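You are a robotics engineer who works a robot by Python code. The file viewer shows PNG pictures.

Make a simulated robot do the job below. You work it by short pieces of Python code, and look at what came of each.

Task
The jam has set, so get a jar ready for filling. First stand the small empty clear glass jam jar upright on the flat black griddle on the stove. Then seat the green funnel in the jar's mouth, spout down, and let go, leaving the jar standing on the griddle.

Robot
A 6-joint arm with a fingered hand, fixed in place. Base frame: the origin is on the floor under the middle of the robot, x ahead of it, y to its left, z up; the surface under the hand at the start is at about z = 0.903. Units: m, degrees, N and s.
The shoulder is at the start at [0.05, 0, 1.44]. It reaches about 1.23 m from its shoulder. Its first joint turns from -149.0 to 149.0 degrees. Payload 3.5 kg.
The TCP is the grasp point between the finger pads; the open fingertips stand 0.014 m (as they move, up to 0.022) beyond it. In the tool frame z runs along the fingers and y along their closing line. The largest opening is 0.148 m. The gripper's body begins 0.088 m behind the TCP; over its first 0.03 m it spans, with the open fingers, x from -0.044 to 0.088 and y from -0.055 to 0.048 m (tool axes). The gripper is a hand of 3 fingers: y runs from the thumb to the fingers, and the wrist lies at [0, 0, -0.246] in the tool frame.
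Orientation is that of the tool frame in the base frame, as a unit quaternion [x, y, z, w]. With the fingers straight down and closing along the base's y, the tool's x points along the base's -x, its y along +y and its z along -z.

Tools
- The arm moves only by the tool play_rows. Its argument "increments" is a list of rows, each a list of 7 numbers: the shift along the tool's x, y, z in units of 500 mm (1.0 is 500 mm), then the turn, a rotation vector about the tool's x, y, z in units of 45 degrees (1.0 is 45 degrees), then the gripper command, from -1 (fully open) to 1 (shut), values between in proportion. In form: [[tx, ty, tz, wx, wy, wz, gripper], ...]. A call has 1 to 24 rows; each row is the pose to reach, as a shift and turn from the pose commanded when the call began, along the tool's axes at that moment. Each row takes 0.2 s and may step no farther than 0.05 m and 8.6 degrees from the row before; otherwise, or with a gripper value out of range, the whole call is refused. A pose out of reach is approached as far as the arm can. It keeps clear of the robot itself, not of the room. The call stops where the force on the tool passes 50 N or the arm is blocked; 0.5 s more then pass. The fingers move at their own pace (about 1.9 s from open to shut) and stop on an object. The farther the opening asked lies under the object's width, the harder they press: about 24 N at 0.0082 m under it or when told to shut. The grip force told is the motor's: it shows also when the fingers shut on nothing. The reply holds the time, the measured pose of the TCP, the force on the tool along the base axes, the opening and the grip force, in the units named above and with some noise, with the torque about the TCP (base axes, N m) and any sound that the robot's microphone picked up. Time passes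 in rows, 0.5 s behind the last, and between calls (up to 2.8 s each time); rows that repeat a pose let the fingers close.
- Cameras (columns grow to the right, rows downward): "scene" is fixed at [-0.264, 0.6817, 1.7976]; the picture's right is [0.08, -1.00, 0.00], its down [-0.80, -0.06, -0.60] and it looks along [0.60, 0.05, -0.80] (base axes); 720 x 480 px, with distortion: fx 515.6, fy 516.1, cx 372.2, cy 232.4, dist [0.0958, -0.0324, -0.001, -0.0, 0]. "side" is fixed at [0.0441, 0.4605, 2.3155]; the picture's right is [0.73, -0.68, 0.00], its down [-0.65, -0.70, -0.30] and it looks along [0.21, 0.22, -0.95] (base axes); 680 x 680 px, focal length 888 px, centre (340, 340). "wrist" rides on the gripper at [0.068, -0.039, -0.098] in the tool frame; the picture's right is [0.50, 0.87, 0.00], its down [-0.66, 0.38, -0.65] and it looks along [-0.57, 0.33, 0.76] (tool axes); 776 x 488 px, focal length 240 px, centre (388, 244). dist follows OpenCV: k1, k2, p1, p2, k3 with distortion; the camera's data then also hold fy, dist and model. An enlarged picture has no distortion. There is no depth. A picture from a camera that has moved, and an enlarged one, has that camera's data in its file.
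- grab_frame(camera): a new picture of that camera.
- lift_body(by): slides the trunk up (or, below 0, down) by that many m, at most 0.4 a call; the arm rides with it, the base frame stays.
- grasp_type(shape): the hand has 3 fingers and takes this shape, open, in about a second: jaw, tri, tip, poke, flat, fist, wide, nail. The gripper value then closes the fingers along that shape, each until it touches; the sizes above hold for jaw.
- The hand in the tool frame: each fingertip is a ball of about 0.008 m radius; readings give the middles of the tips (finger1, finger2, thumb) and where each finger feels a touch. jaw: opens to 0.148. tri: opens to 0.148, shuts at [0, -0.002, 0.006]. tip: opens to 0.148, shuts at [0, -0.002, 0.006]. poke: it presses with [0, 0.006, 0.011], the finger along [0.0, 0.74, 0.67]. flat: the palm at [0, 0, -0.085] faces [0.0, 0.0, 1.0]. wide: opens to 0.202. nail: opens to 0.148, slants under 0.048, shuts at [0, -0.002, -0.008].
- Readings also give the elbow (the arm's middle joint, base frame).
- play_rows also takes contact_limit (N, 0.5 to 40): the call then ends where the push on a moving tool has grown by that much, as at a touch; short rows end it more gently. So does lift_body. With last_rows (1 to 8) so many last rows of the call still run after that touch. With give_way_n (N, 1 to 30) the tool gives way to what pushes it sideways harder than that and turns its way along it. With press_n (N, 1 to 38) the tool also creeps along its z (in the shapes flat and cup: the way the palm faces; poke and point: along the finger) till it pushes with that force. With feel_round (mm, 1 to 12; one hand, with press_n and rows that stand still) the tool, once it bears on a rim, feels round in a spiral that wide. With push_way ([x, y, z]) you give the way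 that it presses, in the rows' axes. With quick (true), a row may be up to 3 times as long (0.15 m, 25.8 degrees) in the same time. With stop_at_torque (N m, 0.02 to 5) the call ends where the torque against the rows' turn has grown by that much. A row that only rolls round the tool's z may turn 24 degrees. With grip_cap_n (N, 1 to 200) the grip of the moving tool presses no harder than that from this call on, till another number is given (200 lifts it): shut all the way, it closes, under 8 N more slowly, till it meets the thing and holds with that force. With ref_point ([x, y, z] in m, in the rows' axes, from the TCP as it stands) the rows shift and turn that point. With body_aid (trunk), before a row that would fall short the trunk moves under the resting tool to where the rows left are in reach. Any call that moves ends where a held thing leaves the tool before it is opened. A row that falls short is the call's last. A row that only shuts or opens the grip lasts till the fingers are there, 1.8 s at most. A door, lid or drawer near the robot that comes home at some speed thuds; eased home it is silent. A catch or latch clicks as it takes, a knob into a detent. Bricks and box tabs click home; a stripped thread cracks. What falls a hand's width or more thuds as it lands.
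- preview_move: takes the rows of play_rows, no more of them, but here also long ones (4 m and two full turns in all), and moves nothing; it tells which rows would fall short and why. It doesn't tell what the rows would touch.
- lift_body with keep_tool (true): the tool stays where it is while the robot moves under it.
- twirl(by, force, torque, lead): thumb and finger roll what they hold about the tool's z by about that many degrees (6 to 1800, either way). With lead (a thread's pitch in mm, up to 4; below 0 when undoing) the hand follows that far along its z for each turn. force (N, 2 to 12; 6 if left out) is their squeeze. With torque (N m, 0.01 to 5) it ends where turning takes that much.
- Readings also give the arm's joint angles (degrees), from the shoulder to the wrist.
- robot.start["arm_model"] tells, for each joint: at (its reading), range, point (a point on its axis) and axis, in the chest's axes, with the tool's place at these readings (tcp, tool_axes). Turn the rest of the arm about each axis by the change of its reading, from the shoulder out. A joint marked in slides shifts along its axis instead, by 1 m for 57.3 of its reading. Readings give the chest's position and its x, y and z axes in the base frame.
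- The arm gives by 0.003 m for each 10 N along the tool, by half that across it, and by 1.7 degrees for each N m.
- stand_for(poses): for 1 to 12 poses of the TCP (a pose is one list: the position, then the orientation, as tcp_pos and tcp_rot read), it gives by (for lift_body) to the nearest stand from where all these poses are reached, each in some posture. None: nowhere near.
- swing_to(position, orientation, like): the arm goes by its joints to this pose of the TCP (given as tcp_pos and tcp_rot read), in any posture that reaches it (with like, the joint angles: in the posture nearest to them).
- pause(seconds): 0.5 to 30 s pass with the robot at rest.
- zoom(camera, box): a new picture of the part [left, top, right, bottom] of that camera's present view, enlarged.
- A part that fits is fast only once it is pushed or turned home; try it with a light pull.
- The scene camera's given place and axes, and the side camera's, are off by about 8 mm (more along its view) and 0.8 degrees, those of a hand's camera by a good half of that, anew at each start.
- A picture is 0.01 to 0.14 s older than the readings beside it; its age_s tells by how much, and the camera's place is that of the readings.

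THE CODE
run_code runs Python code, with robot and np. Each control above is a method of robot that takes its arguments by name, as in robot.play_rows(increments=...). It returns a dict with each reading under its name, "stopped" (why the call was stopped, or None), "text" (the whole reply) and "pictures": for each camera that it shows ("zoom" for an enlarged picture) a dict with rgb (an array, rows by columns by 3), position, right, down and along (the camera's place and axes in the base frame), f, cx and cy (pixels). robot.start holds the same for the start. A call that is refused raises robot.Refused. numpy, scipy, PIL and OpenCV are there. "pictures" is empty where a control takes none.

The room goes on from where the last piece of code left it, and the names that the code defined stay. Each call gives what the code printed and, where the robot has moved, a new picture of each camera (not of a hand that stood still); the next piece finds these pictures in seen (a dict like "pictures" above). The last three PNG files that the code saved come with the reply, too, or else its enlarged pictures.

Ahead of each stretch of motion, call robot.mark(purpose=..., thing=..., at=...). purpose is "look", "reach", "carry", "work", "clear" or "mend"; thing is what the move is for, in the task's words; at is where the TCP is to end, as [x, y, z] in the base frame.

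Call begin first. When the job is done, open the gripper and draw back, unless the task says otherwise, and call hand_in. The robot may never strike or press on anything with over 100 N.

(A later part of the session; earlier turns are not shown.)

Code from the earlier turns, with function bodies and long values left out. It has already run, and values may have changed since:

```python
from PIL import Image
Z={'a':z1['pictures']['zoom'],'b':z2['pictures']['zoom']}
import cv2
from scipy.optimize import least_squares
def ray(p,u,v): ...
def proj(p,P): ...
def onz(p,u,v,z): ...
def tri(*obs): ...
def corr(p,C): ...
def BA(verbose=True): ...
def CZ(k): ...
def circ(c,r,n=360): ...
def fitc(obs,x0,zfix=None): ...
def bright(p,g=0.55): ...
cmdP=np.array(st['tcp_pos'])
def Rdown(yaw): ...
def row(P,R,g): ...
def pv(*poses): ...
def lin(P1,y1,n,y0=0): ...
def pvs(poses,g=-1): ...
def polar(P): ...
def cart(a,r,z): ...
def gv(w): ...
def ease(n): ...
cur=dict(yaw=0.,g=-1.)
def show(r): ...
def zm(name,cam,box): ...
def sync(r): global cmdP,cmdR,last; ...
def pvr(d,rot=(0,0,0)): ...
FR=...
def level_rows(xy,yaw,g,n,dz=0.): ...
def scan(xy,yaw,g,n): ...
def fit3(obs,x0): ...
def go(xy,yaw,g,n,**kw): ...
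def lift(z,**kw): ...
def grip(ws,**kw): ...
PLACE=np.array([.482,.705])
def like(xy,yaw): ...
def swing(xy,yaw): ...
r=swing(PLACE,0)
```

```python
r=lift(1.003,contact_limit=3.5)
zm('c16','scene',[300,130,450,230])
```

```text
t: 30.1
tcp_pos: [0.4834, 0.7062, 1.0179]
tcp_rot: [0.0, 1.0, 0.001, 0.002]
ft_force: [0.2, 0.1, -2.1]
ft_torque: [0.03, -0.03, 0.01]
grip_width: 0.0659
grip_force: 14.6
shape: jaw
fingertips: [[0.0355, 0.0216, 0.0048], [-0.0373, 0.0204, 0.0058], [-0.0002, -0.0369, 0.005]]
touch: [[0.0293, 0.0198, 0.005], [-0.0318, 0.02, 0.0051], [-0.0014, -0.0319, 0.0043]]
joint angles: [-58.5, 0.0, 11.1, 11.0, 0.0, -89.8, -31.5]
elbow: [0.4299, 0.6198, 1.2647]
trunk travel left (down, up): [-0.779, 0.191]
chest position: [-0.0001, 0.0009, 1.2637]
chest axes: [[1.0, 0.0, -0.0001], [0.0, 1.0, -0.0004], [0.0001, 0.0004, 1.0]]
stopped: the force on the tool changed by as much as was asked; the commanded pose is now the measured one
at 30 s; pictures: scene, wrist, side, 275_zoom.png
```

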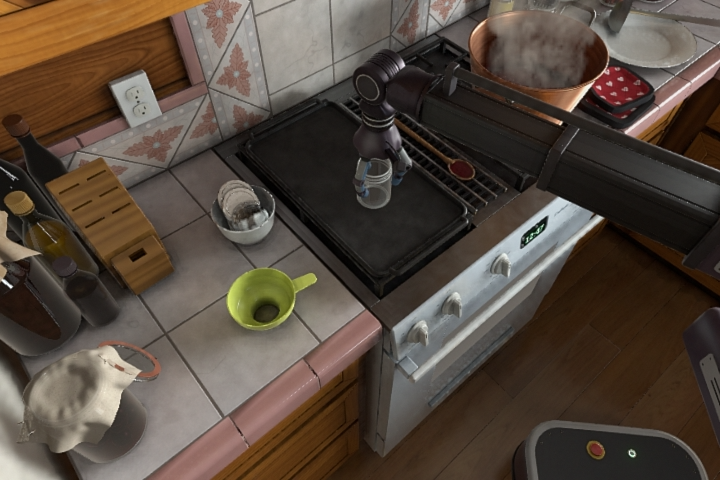

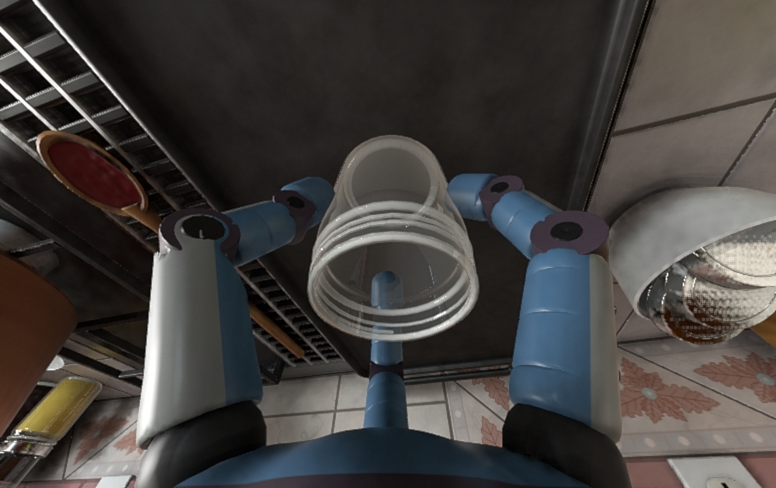

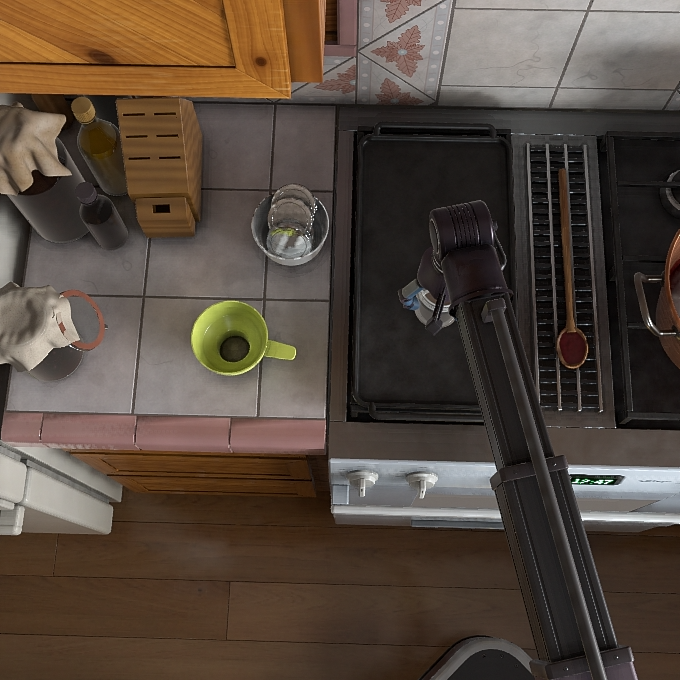

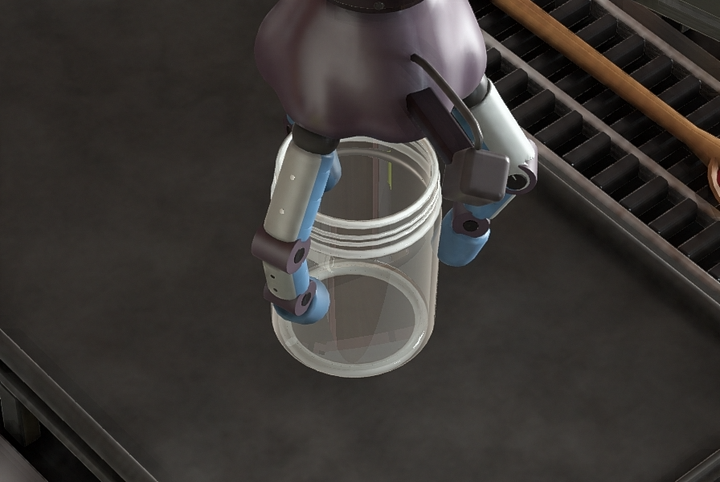

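```python
r=robot.lift_body(by=-.002);print(r['text']);sync(r)
if r['ft_force'][2]>-1.2:
    robot.mark(purpose='clear',thing='small empty clear glass jam jar',at=[float(cmdP[0]),float(cmdP[1]),1.09])
    r=grip([.08,.11,.148])
    JARP=cmdP.copy()
    zm('w17','wrist',[250,110,610,336])
    r=lift(1.09)
    zm('w18','wrist',[260,100,560,289]);zm('c18','scene',[310,135,445,225])
```

```text
t: 30.8
tcp_pos: [0.4827, 0.7048, 1.0176]
tcp_rot: [0.0, 1.0, 0.002, 0.002]
ft_force: [-0.3, -0.1, 4.7]
ft_torque: [0.01, -0.03, 0.04]
grip_width: 0.0659
grip_force: 15.1
shape: jaw
fingertips: [[0.0355, 0.0216, 0.0048], [-0.0356, 0.0215, 0.0043], [-0.0002, -0.0369, 0.005]]
touch: [[0.0299, 0.0201, 0.0059], [-0.0323, 0.0191, 0.0055], [-0.0014, -0.0312, 0.0055]]
joint angles: [-58.5, 0.0, 11.1, 11.0, 0.0, -89.8, -31.5]
elbow: [0.4313, 0.619, 1.2639]
trunk travel left (down, up): [-0.777, 0.193]
chest position: [0.0007, -0.0005, 1.2629]
chest axes: [[1.0, 0.0, 0.0002], [0.0, 1.0, 0.0001], [-0.0002, -0.0001, 1.0]]
t: 34.4
tcp_pos: [0.4828, 0.7051, 1.0172]
tcp_rot: [0.0, 1.0, 0.001, 0.001]
ft_force: [0.3, 0.3, -0.7]
mean force: [-0.09, -0.05, 0.71]
ft_torque: [0.0, 0.02, 0.01]
grip_width: 0.148
grip_force: 0.1
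shape: jaw
fingertips: [[0.0715, 0.0407, 0.0058], [-0.0711, 0.041, 0.0063], [-0.0003, -0.0823, 0.0057]]
joint angles: [-58.5, 0.0, 11.1, 11.0, 0.0, -89.9, -31.5]
elbow: [0.4313, 0.619, 1.2639]
joints allow a turn about the tool's z of: [200.0, -140.0]
trunk travel left (down, up): [-0.778, 0.192]
chest position: [0.0009, -0.0002, 1.2628]
chest axes: [[1.0, 0.0, 0.0], [0.0, 1.0, -0.0002], [0.0, 0.0002, 1.0]]
t: 35.9
tcp_pos: [0.4818, 0.7056, 1.0901]
tcp_rot: [0.0, 1.0, 0.001, 0.001]
ft_force: [0.9, 0.6, 0.0]
ft_torque: [0.0, 0.01, -0.02]
grip_width: 0.148
grip_force: 0.1
shape: jaw
fingertips: [[0.0715, 0.0407, 0.0058], [-0.0711, 0.041, 0.0063], [-0.0003, -0.0823, 0.0057]]
joint angles: [-58.5, 0.0, 11.1, 11.0, 0.1, -89.9, -31.5]
elbow: [0.431, 0.6195, 1.3352]
trunk travel left (down, up): [-0.851, 0.119]
chest position: [0.0008, 0.0002, 1.3356]
chest axes: [[1.0, 0.0, 0.0], [0.0, 1.0, -0.0003], [0.0, 0.0003, 1.0]]
at 36 s; pictures: scene, wrist, side, 279_zoom.png, 281_zoom.png, 282_zoom.png
```

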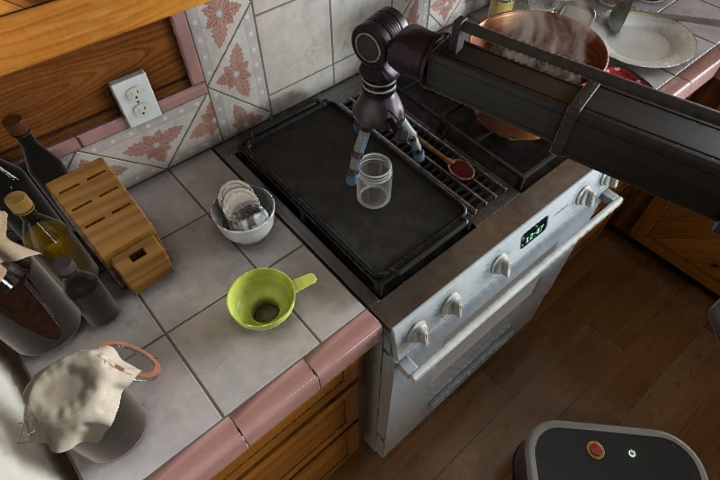

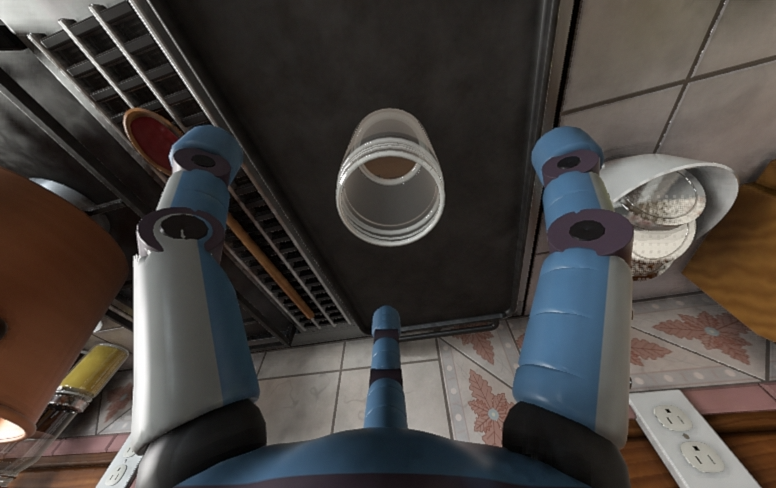

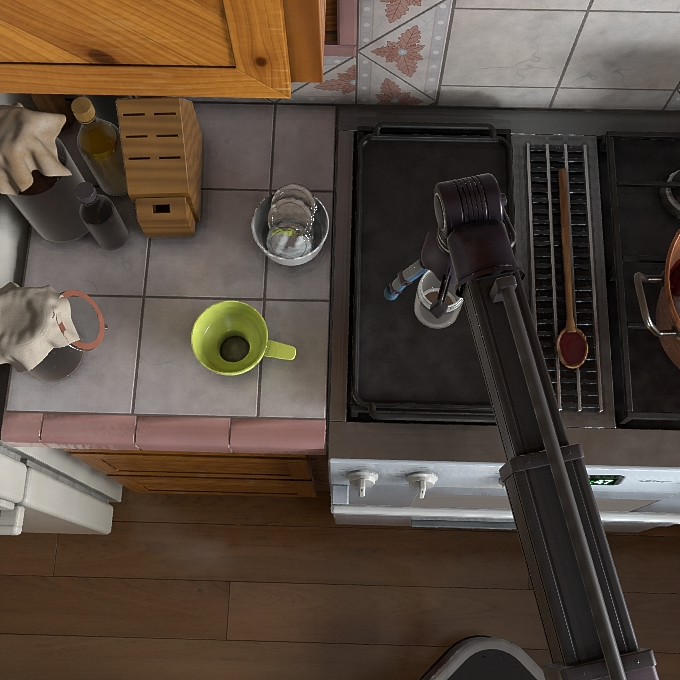

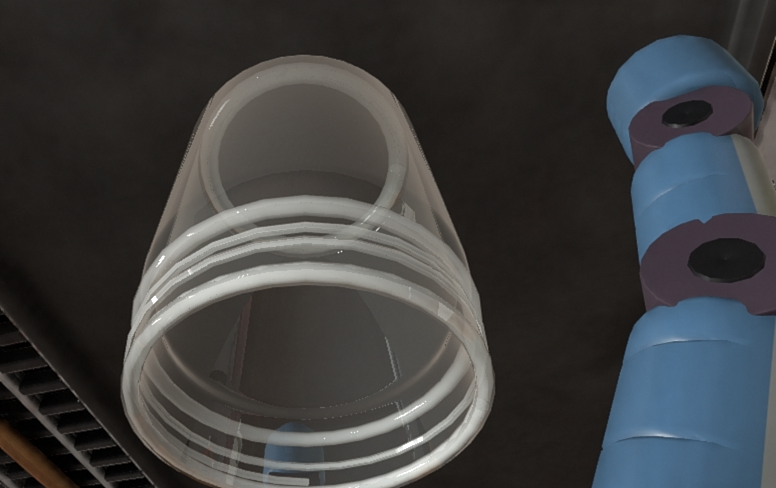

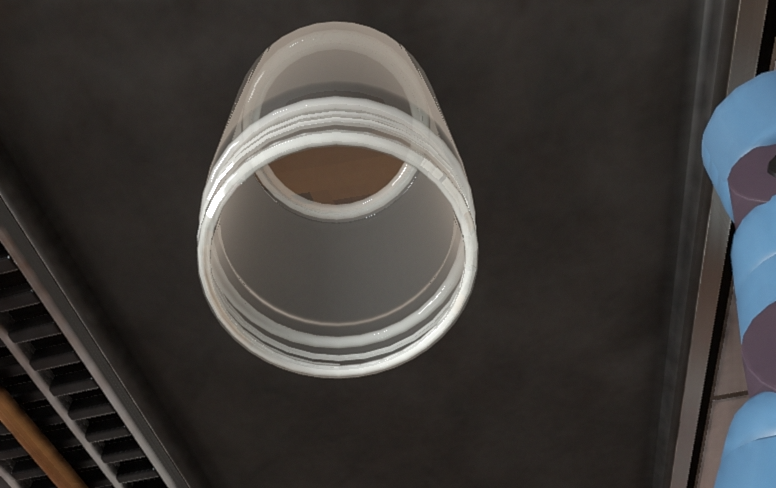

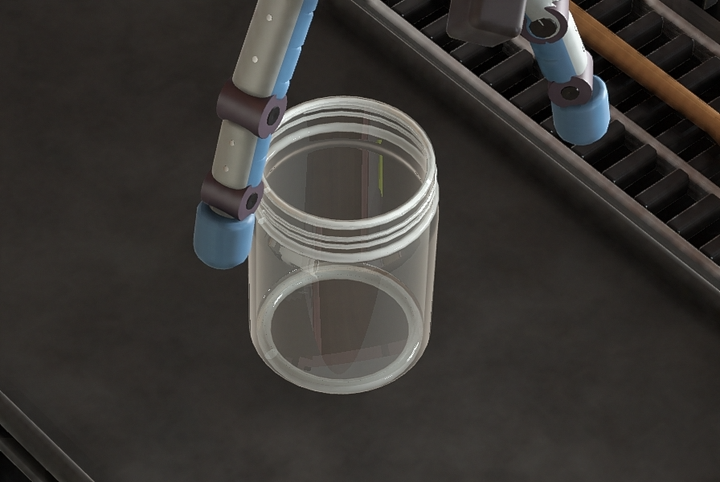

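```python
JR3={'w18':[(197,252),(335,378),(478,250),(335,130),(235,340),(435,342),(240,166),(430,165)],'w17':[(121,392),(495,385),(310,262),(180,300),(440,300),(160,462),(450,455)],'c18':[(345,96),(436,165),(348,230),(290,215),(410,213),(410,116),(290,111)]}
print(fitc([(CZ(k),v) for k,v in JR3.items()],[.48,.7,1.05,.035]))
print(fitc([(CZ(k),JR3[k]) for k in ('w17','w18')],[.48,.7,1.05,.035]))
for k,v in JR3.items(): print(k,fitc([(CZ(k),v)],[.48,.7,1.05,.035],1.048))
zm('s19','side',[180,280,305,405])
FR['w7']=[(213,270),(390,121),(649,320),(470,471),(270,163),(560,182),(270,392),(600,428)]
print('funnel',fitc([(CZ(k),v) for k,v in FR.items()],[.21,.91,.97,.06]))
print('wrist only',fitc([(CZ(k),FR[k]) for k in ('w4','w7')],[.21,.91,.97,.06]))
print('moved?',np.abs(Z['s19']['rgb'][...,1].astype(float)/Z['s19']['rgb'][...,1].mean()-Z['s5']['rgb'][...,1]/Z['s5']['rgb'][...,1].mean()).mean())
FUN=np.array([.208,.894])
robot.mark(purpose='reach',thing='green funnel',at=[FUN[0],FUN[1],.976])
r=swing(FUN,-24)
zm('w20','wrist',[240,60,540,249]);zm('c20','scene',[310,135,445,225]);zm('s20','side',[385,245,500,360])
```

```text
(array([0.4876, 0.7091, 1.0494, 0.0348]), np.float64(2.28))
(array([0.4877, 0.7092, 1.0504, 0.0344]), np.float64(1.29))
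w18 (array([0.4891, 0.7095, 1.048 , 0.0352]), np.float64(0.42))
w17 (array([0.4903, 0.7114, 1.048 , 0.0356]), np.float64(0.88))
c18 (array([0.4879, 0.7081, 1.048 , 0.0351]), np.float64(0.84))
funnel (array([0.2071, 0.8928, 0.9842, 0.0601]), np.float64(1.45))
wrist only (array([0.2071, 0.8925, 0.9846, 0.0601]), np.float64(1.19))
moved? 0.014041511090535497
0 t: 37.8
tcp_pos: [0.2084, 0.8945, 1.0913]
tcp_rot: [0.207, 0.978, -0.001, 0.003]
ft_force: [-0.7, 0.2, 0.5]
ft_torque: [-0.03, 0.01, 0.0]
grip_width: 0.148
grip_force: 0.1
shape: jaw
fingertips: [[0.0715, 0.0407, 0.0058], [-0.0711, 0.041, 0.0063], [-0.0003, -0.0823, 0.0057]]
joint angles: [-80.0, 0.0, 13.5, 13.4, -0.2, -90.1, 13.9]
elbow: [0.1878, 0.7967, 1.3334]
trunk travel left (down, up): [-0.851, 0.119]
chest position: [0.0009, 0.0, 1.3359]
chest axes: [[1.0, -0.0001, -0.0001], [0.0001, 1.0, -0.0001], [0.0001, 0.0001, 1.0]]
at 38 s; pictures: scene, wrist, side, 286_zoom.png, 287_zoom.png, 288_zoom.png
```

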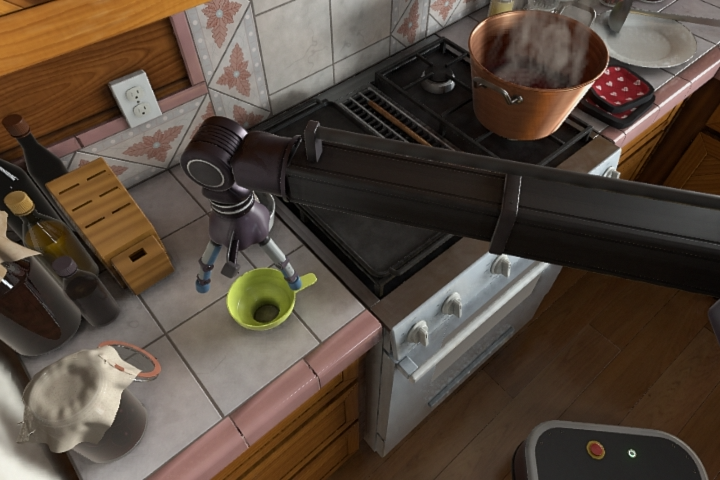

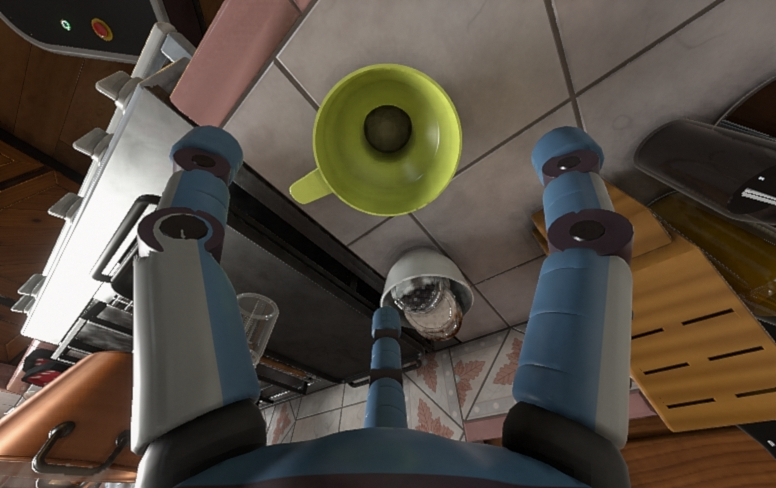

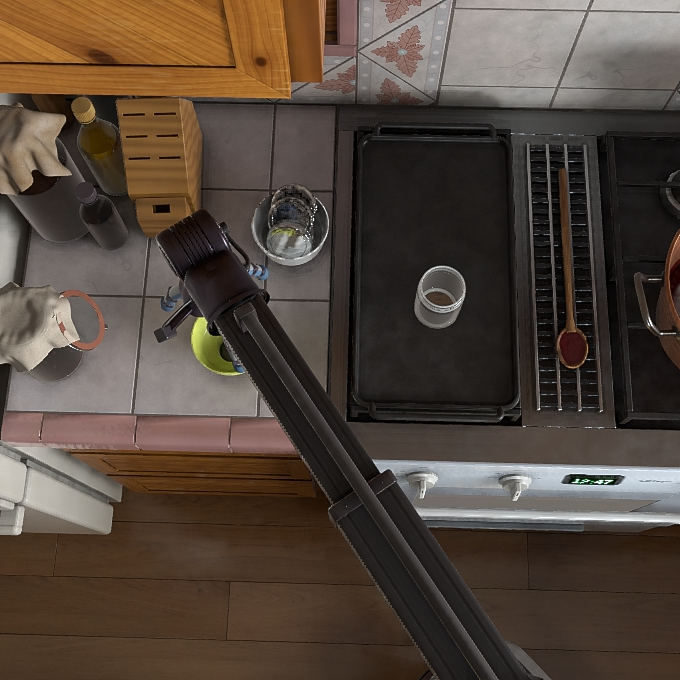

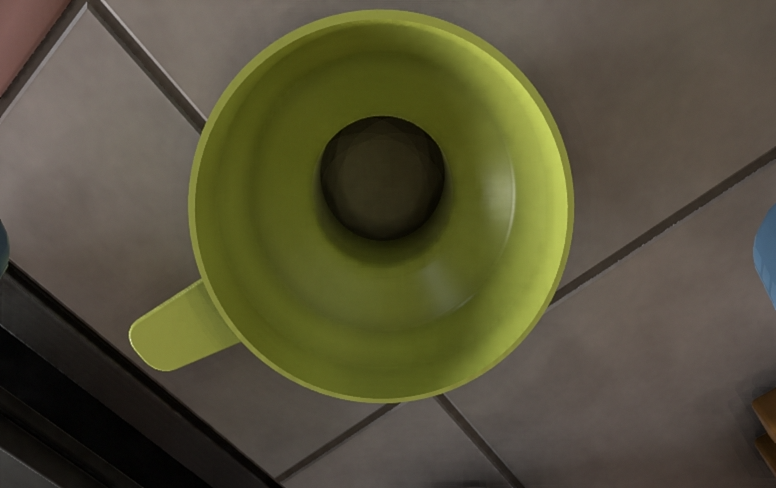

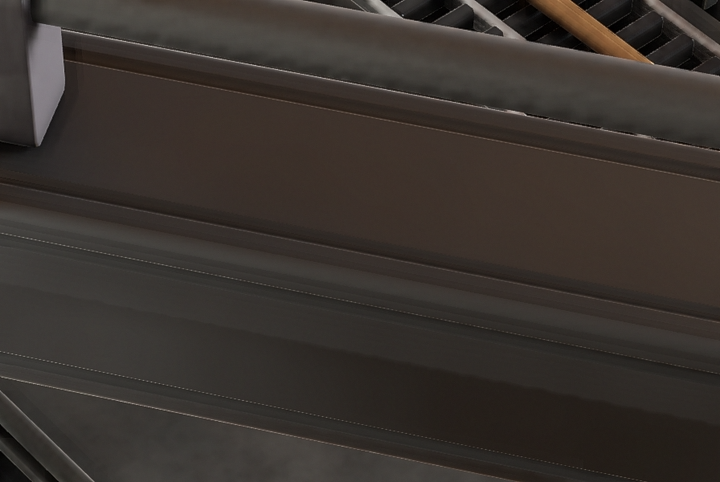

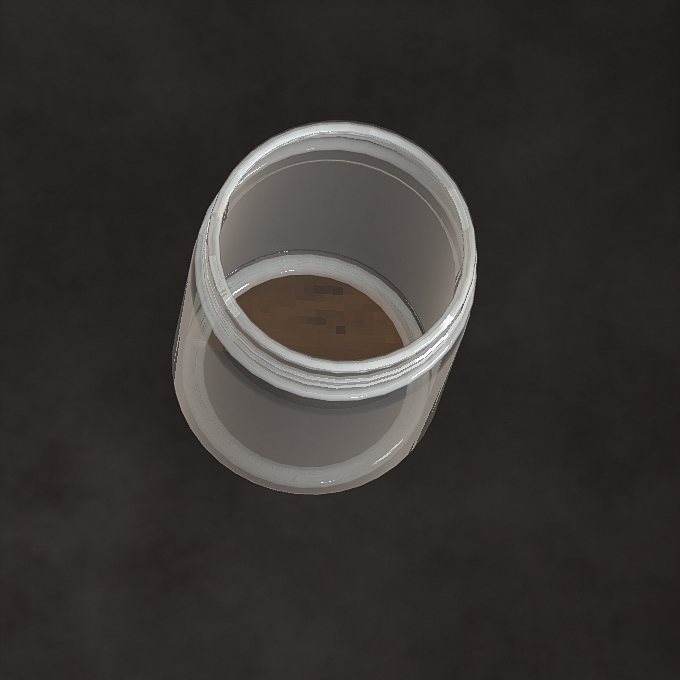

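```python
FR['w20']=[(188,205),(380,11),(574,205),(382,403),(240,72),(520,72),(250,350),(518,345)]
f,e=fitc([(CZ('w20'),FR['w20'])],[.21,.91,.97,.06],.984);print(f,e)
JR3['s20']=[(209,245),(345,121),(477,250),(340,373),(250,157),(440,163),(248,337),(435,337)]
print(fitc([(CZ('s20'),JR3['s20'])],[.48,.7,1.05,.035],1.049))
# funnel profile against the low side view
p=CZ('w10');img=p['rgb'].copy()
for z,rad in [(.984,.060),(.965,.058),(.955,.054),(.94,.04),(.909,.027)]:
    q=proj(p,circ([.2071,.8928,z],rad,200)).astype(np.int32);cv2.polylines(img,[q],False,(255,0,0),1)
Image.fromarray(img).save('prof.png')
if np.hypot(*(f[:2]-cmdP[:2]))<.005:
    r=lift(.978)
    zm('w21','wrist',[200,100,600,352])
```

```text
[0.2083 0.8897 0.984  0.0609] 0.23
(array([0.4874, 0.7086, 1.049 , 0.0344]), np.float64(0.73))
t: 39.7
tcp_pos: [0.2075, 0.8938, 0.9777]
tcp_rot: [0.207, 0.978, 0.0, 0.001]
ft_force: [0.2, 0.2, -0.1]
ft_torque: [0.01, 0.01, 0.0]
grip_width: 0.148
grip_force: 0.0
shape: jaw
fingertips: [[0.0715, 0.0407, 0.0058], [-0.0711, 0.041, 0.0063], [-0.0003, -0.0823, 0.0057]]
joint angles: [-80.0, 0.0, 13.5, 13.4, -0.1, -90.1, 13.8]
elbow: [0.1902, 0.797, 1.2239]
trunk travel left (down, up): [-0.738, 0.232]
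chest position: [0.0003, 0.0006, 1.2232]
chest axes: [[1.0, 0.0, 0.0001], [0.0, 1.0, 0.0], [-0.0001, 0.0, 1.0]]
at 40 s; pictures: scene, wrist, side, prof.png
```

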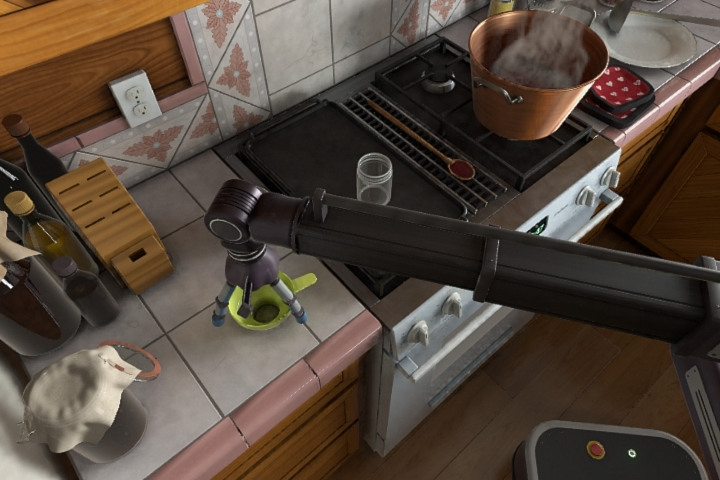

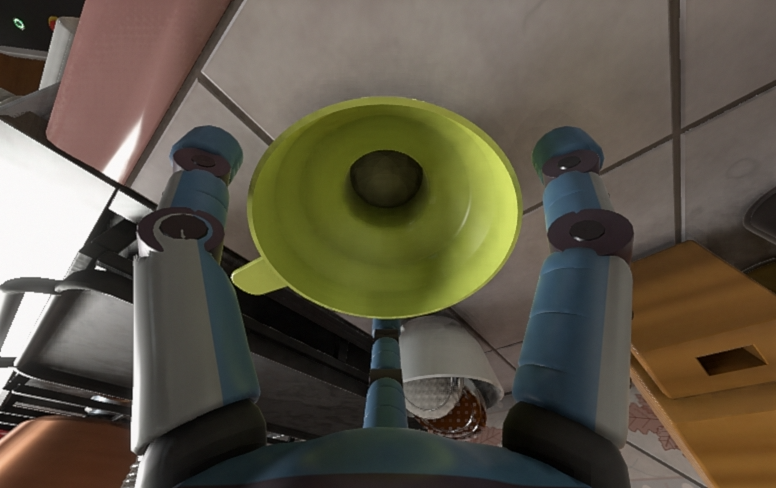

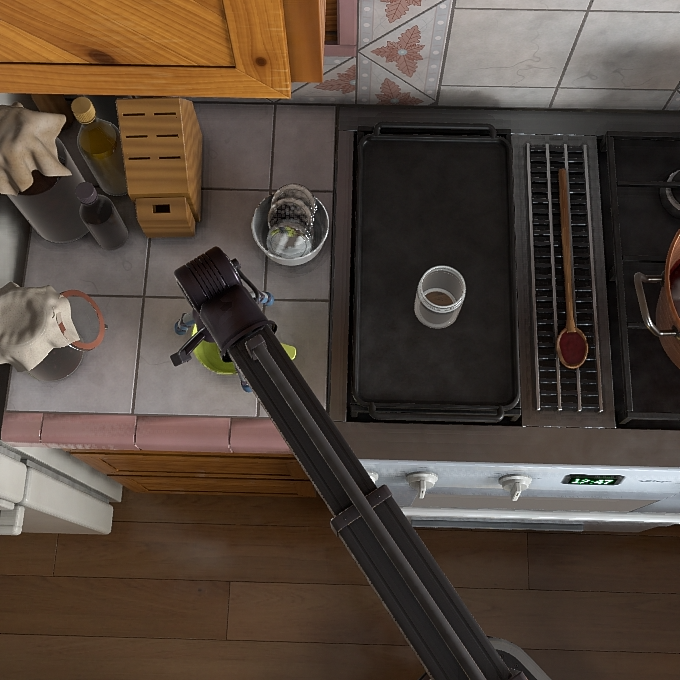

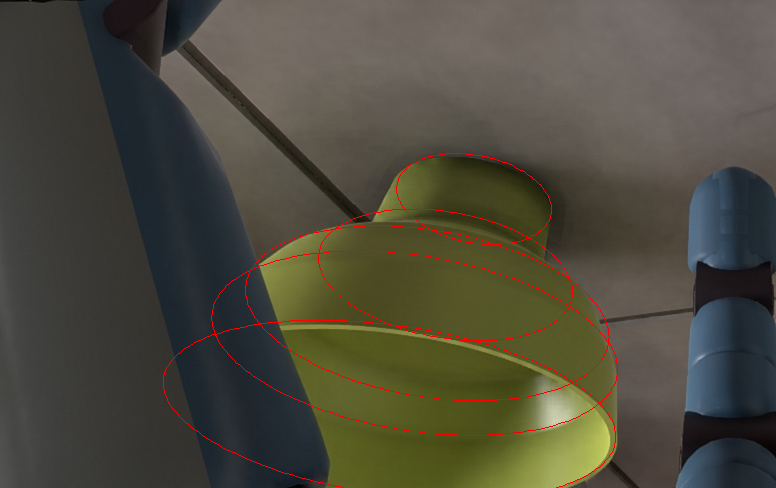

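```python
r=grip([.132,.118,.104],grip_cap_n=9)
zm('w22','wrist',[200,80,600,332])
```

```text
t: 42.3
tcp_pos: [0.2075, 0.894, 0.9776]
tcp_rot: [0.207, 0.978, 0.0, 0.001]
ft_force: [0.7, -0.4, 0.0]
mean force: [0.05, -0.01, 0.12]
ft_torque: [0.0, -0.03, -0.01]
grip_width: 0.1103
grip_force: 9.1
shape: jaw
fingertips: [[0.0549, 0.0335, 0.0059], [-0.051, 0.0301, 0.0061], [-0.0002, -0.0642, 0.0059]]
touch: [[0.0496, 0.0299, 0.0053], [-0.0468, 0.0267, 0.0049], [0.0009, -0.0595, -0.0067]]
joint angles: [-80.0, 0.0, 13.5, 13.4, -0.1, -90.1, 13.8]
elbow: [0.1902, 0.797, 1.2239]
joints allow a turn about the tool's z of: [150.0, -180.0]
trunk travel left (down, up): [-0.738, 0.232]
chest position: [0.0003, 0.0008, 1.2232]
chest axes: [[1.0, 0.0, 0.0001], [0.0, 1.0, -0.0002], [-0.0001, 0.0002, 1.0]]
at 42 s; pictures: scene, wrist, side, 294_zoom.png
```

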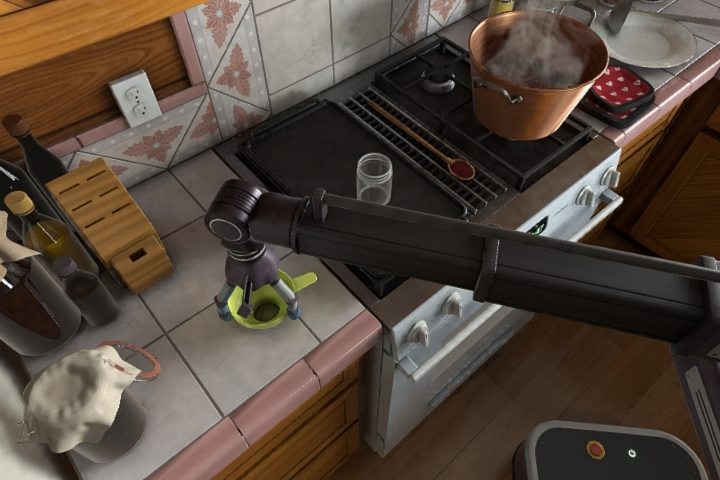

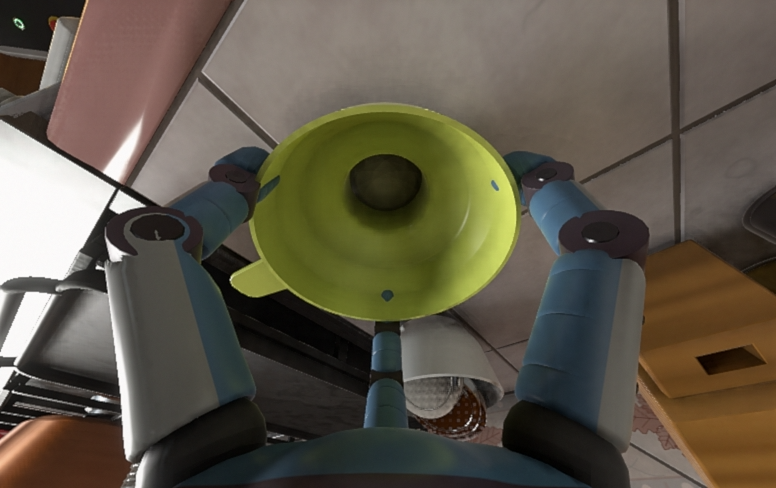

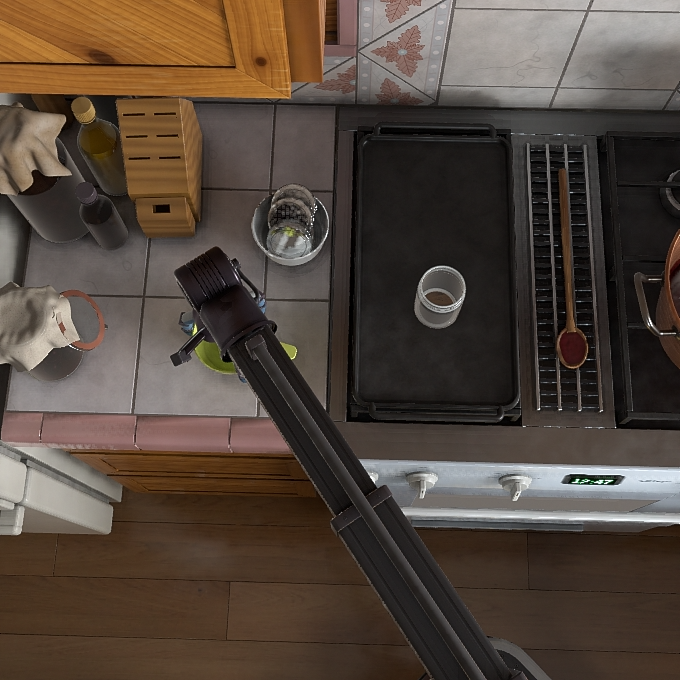

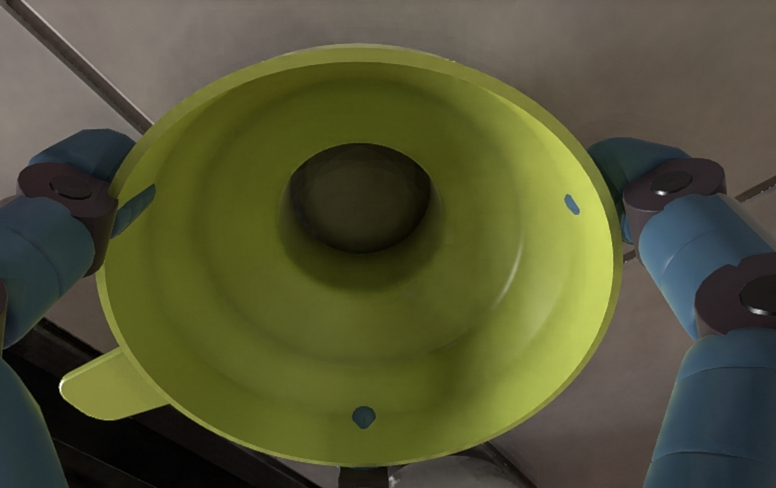

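```python
robot.mark(purpose='carry',thing='green funnel',at=[.485,.708,1.09])
r=lift(1.143)
zm('w23','wrist',[200,80,600,332]);zm('w24','wrist',[325,140,445,216]);zm('c23','scene',[190,200,330,293])
```

```text
t: 44.8
tcp_pos: [0.207, 0.8934, 1.1422]
tcp_rot: [0.207, 0.978, 0.0, 0.001]
ft_force: [0.0, -0.2, -0.3]
ft_torque: [-0.02, -0.02, -0.03]
grip_width: 0.1106
grip_force: 9.3
shape: jaw
fingertips: [[0.0549, 0.0335, 0.0059], [-0.0506, 0.0298, 0.0063], [-0.0002, -0.0642, 0.0059]]
touch: [[0.0511, 0.0306, 0.0055], [-0.0468, 0.0268, 0.0057], [0.0015, -0.0605, -0.0061]]
joint angles: [-80.0, 0.0, 13.5, 13.3, -0.1, -90.1, 13.8]
elbow: [0.1896, 0.7936, 1.3882]
trunk travel left (down, up): [-0.903, 0.067]
chest position: [-0.0008, 0.0002, 1.3871]
chest axes: [[1.0, 0.0, 0.0], [0.0, 1.0, -0.0002], [0.0, 0.0002, 1.0]]
at 45 s; pictures: scene, wrist, side, 297_zoom.png, 298_zoom.png, 299_zoom.png
```

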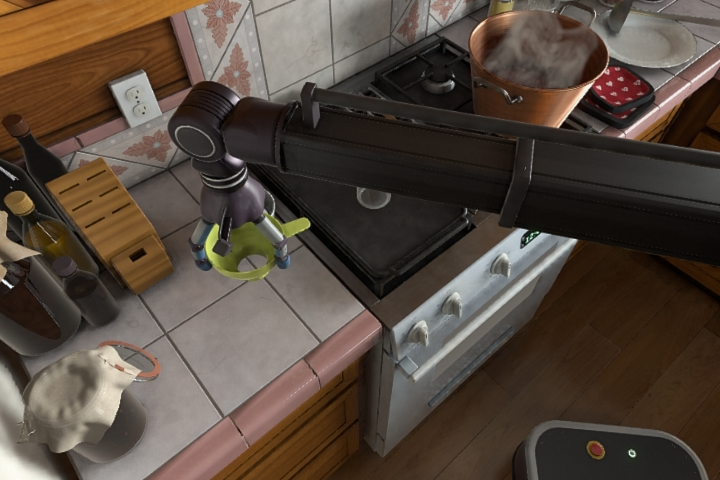

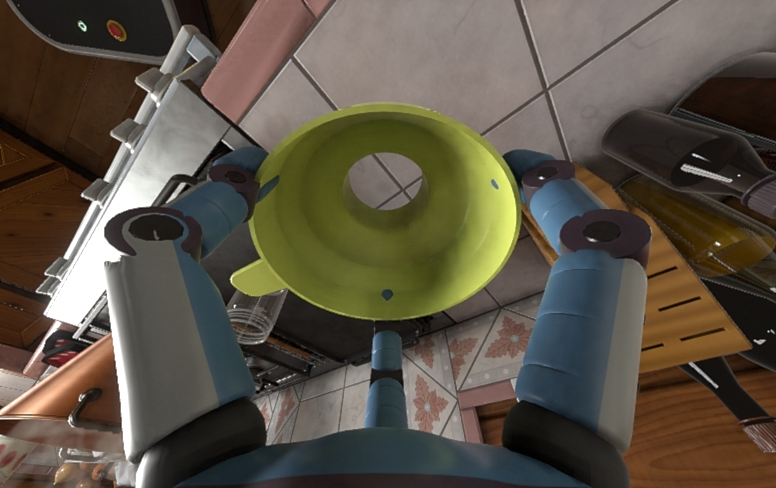

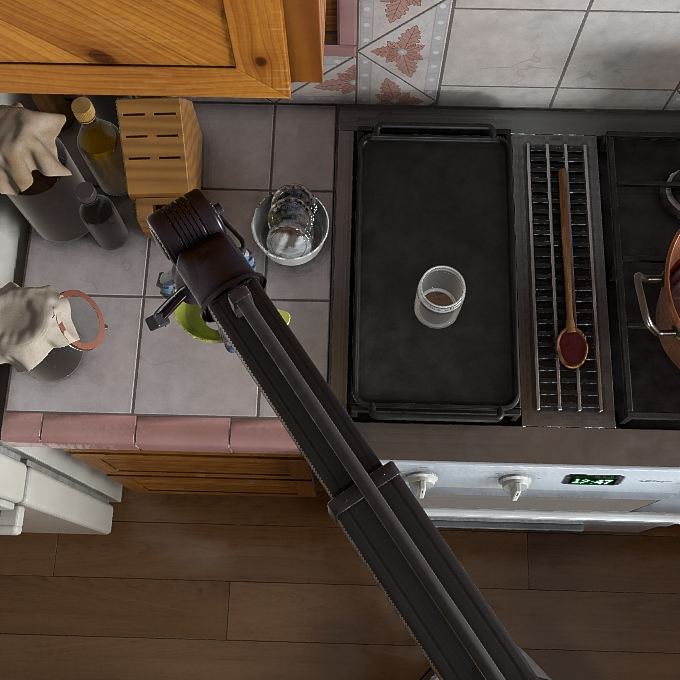

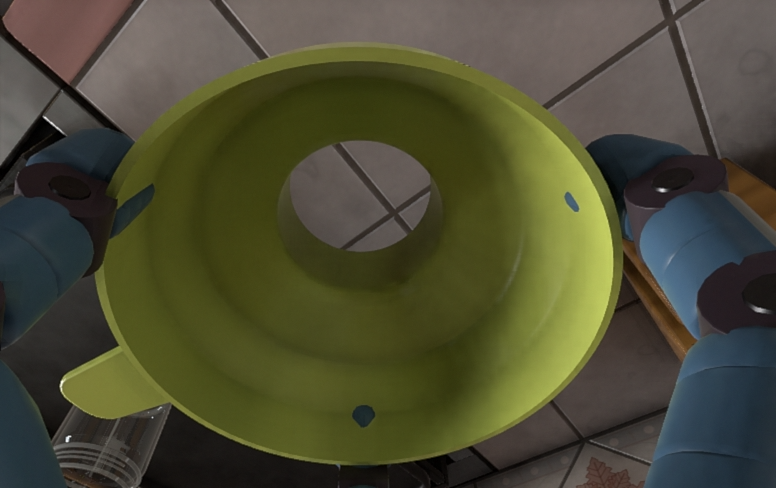

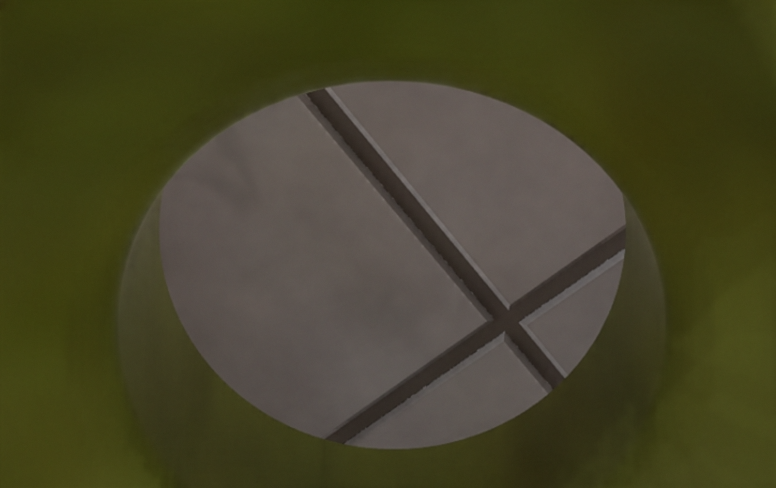

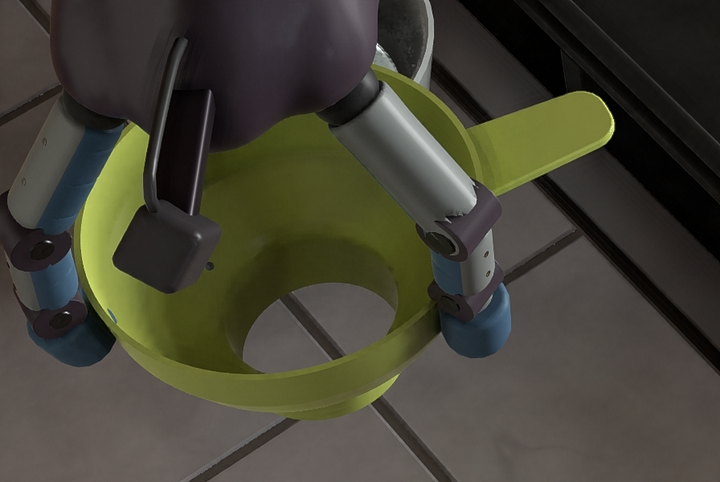

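```python
SP=[(160,230),(175,320),(250,402),(390,449),(530,408),(610,315),(626,230)]
Rn=Rdown(cur['yaw'])
def camtcp(p,R):  # TCP as implied by the picture's own camera place
    return p['position']-R.apply([.068,-.039,-.098])
T24=camtcp(Z['w24'],Rn);print('T24',T24,cmdP)
for dz in (.066,.069,.072):
    f,e=fitc([(CZ('w24'),SP)],[.21,.89,1.07,.026],cmdP[2]-dz);print(dz,f,e,'tool',Rn.inv().apply(f[:3]-T24))
RIM=[(97,260),(360,45),(622,258),(365,465),(160,125),(560,118),(170,405),(550,400)]
for dz in (.004,.007):
    f,e=fitc([(CZ('w23'),RIM)],[.21,.89,1.15,.06],cmdP[2]+dz);print('rim',f,e,'tool',Rn.inv().apply(f[:3]-T24))
f,e=fitc([(CZ('c23'),[(243,360),(256,320),(290,293),(335,282),(375,290),(394,312)])],[.21,.89,1.07,.026],cmdP[2]-.069);print('scene spout',f,e,f[:3]-cmdP)
f,e=fitc([(CZ('c23'),[(74,235),(100,175),(125,330),(200,362),(270,373),(350,357),(430,310),(470,135),(420,85)])],[.21,.89,1.15,.06],cmdP[2]+.006);print('scene rim',f,e,f[:3]-cmdP)
for k in ('w17','w18'):
    T=camtcp(Z[k],Rdown(0))
    for z in (1.049,1.051):
        f,e=fitc([(CZ(k),JR3[k])],[.48,.7,1.05,.035],z);print(k,T,f,f[:3]-T)
print(JARP)
```

```text
T24 [0.2078 0.8927 1.1413] [0.207  0.8934 1.1422]
0.066 [0.209  0.8907 1.0762 0.0257] 0.46 tool [-0.0019 -0.0013  0.0651]
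0.069 [0.2104 0.8908 1.0732 0.0262] 0.47 tool [-0.0032 -0.0006  0.0681]
0.072 [0.2119 0.8909 1.0702 0.0267] 0.48 tool [-0.0044  0.      0.0711]
rim [0.2134 0.8916 1.1462 0.0634] 1.36 tool [-0.0055  0.0013 -0.0049]
rim [0.2107 0.8914 1.1492 0.0613] 1.31 tool [-0.0032  0.     -0.0079]
scene spout [0.2093 0.8925 1.0732 0.0255] 0.73 [ 0.0023 -0.0009 -0.069 ]
scene rim [0.2101 0.892  1.1482 0.0595] 2.16 [ 0.0031 -0.0014  0.006 ]
w17 [0.4834 0.7055 1.0158] [0.4892 0.7107 1.049  0.035 ] [0.0058 0.0052 0.0332]
w17 [0.4834 0.7055 1.0158] [0.4869 0.7093 1.051  0.0338] [0.0035 0.0038 0.0352]
w18 [0.4824 0.7042 1.0903] [0.4886 0.7092 1.049  0.035 ] [ 0.0062  0.005  -0.0413]
w18 [0.4824 0.7042 1.0903] [0.4875 0.7086 1.051  0.0345] [ 0.0051  0.0044 -0.0393]
[0.4828 0.7051 1.0172]
at 45 s; pictures: none, as the robot has not moved
```

```python
JARV=np.array([.4877,.7087]);off=Rdown(0).apply([-.003,-.0004,0])[:2]
tgt=JARV-off;print(tgt)
robot.mark(purpose='carry',thing='green funnel',at=[float(tgt[0]),float(tgt[1]),1.09])
r=swing(tgt,0)
zm('w25','wrist',[325,140,445,216]);zm('c25','scene',[315,105,450,195]);zm('s25','side',[385,225,500,340])
```

```text
[0.4847 0.7091]
0 t: 46.8
tcp_pos: [0.484, 0.7083, 1.1423]
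tcp_rot: [-0.001, 1.0, -0.001, 0.001]
ft_force: [-0.8, 1.4, -0.1]
ft_torque: [-0.03, -0.01, -0.01]
grip_width: 0.1106
grip_force: 9.2
shape: jaw
fingertips: [[0.0547, 0.0326, 0.006], [-0.0506, 0.0298, 0.0063], [0.0008, -0.0659, 0.0066]]
touch: [[0.0509, 0.0293, 0.0053], [-0.0472, 0.0257, 0.006], [0.001, -0.0603, -0.006]]
joint angles: [-58.5, 0.0, 11.3, 11.2, -0.1, -90.0, -31.6]
elbow: [0.432, 0.6229, 1.3894]
trunk travel left (down, up): [-0.903, 0.067]
chest position: [0.0006, -0.0014, 1.3878]
chest axes: [[1.0, 0.0001, 0.0], [-0.0001, 1.0, -0.0002], [0.0, 0.0002, 1.0]]
at 47 s; pictures: scene, wrist, side, 302_zoom.png, 303_zoom.png, 304_zoom.png
```

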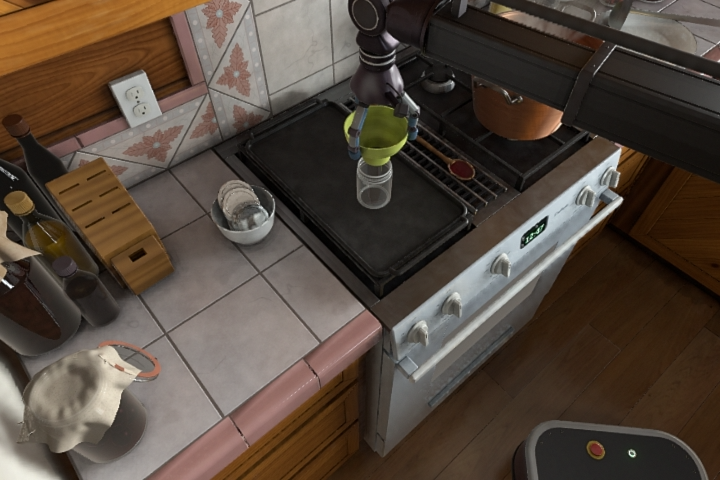

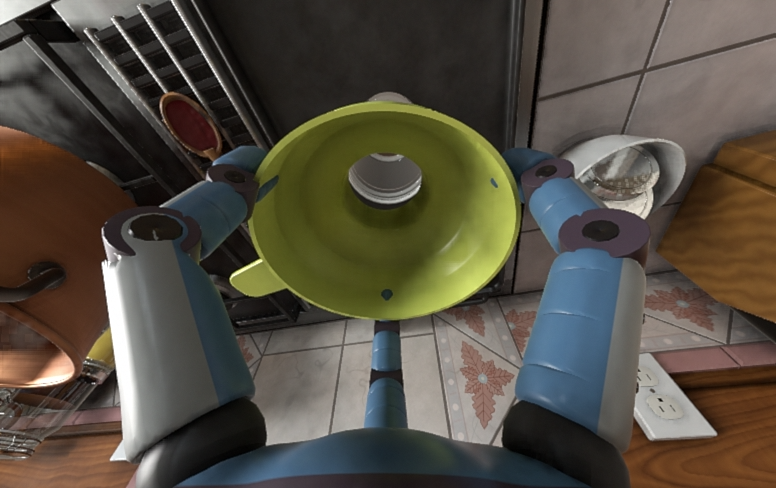

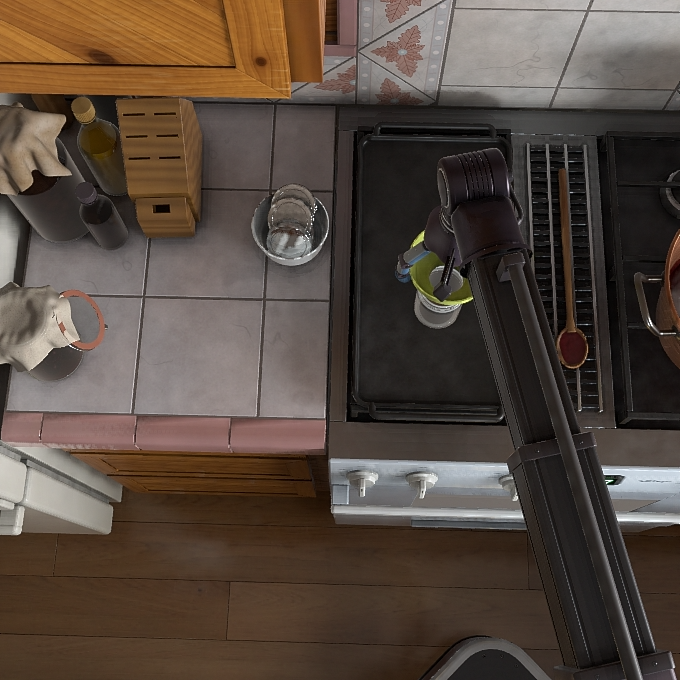

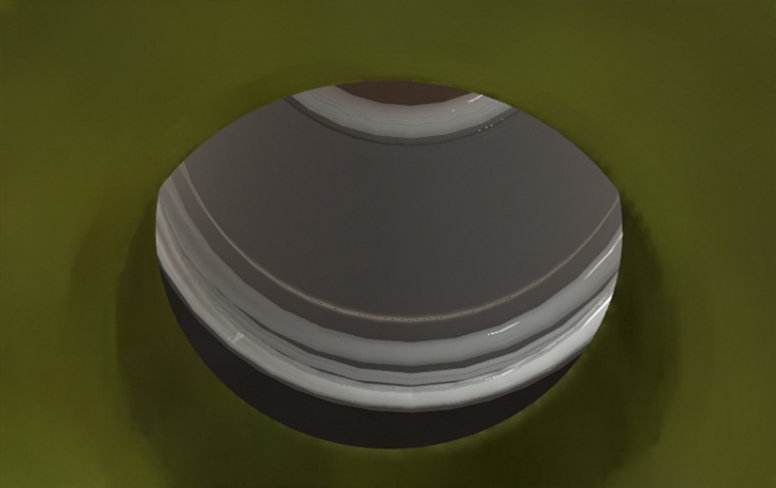

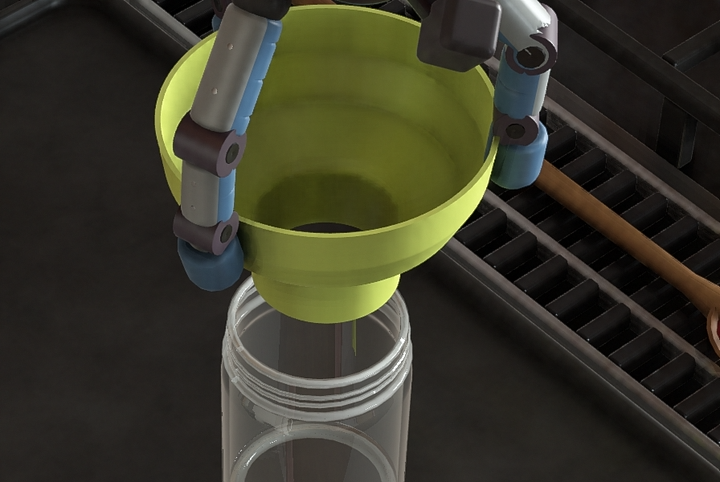

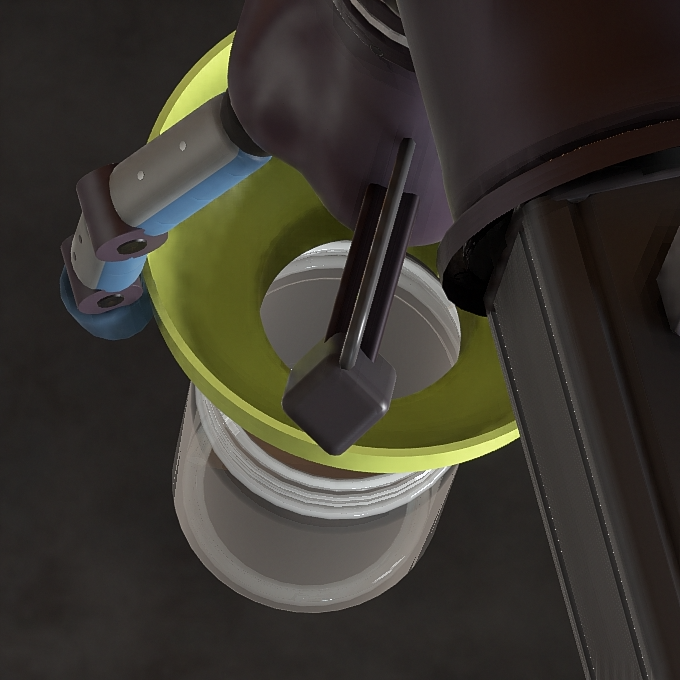

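```python
def fitr(p,pts,z,rad,x0=(.487,.709)):
    P=np.array([onz(p,u,v,z)[:2] for u,v in pts])
    s=least_squares(lambda c:(np.linalg.norm(P-c,axis=1)-rad)*1000,x0);return s.x,np.abs(s.fun).max().round(2)
zs=1.0733;zj=1.0495
w=CZ('w25')
print('wrist spout',fitc([(w,[(156,230),(172,320),(247,402),(388,449),(527,408),(607,315),(623,230)])],[.48,.7,1.07,.026],zs))
print('wrist jar  ',fitr(w,[(162,265),(230,350),(310,395),(400,411),(500,397),(580,352)],zj,.0347))
c=CZ('c25')
print('scene spout',fitc([(c,[(254,278),(265,299),(290,315),(325,323),(365,315),(390,298),(400,277)])],[.48,.7,1.07,.027],zs))
print('scene jar  ',fitc([(c,[(227,320),(245,280),(240,355),(275,380),(320,388),(370,376),(400,352),(410,320),(400,291)])],[.48,.7,1.05,.035],zj))
s=CZ('s25')
print('side spout',fitr(s,[(260,310),(272,278),(300,253),(340,240),(420,262),(450,295),(460,325)],zs,.0258))
print('side jar  ',fitc([(CZ('s20'),JR3['s20'])],[.48,.7,1.05,.035],zj))
```

```text
wrist spout (array([0.4888, 0.7063, 1.0733, 0.0264]), np.float64(0.44))
wrist jar   (array([0.4883, 0.7082]), np.float64(0.25))
scene spout (array([0.4895, 0.706 , 1.0733, 0.0275]), np.float64(0.23))
scene jar   (array([0.4867, 0.7084, 1.0495, 0.0349]), np.float64(0.37))
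side spout (array([0.4878, 0.7069]), np.float64(0.42))
side jar   (array([0.4872, 0.7085, 1.0495, 0.0344]), np.float64(0.73))
at 47 s; pictures: none, as the robot has not moved
```

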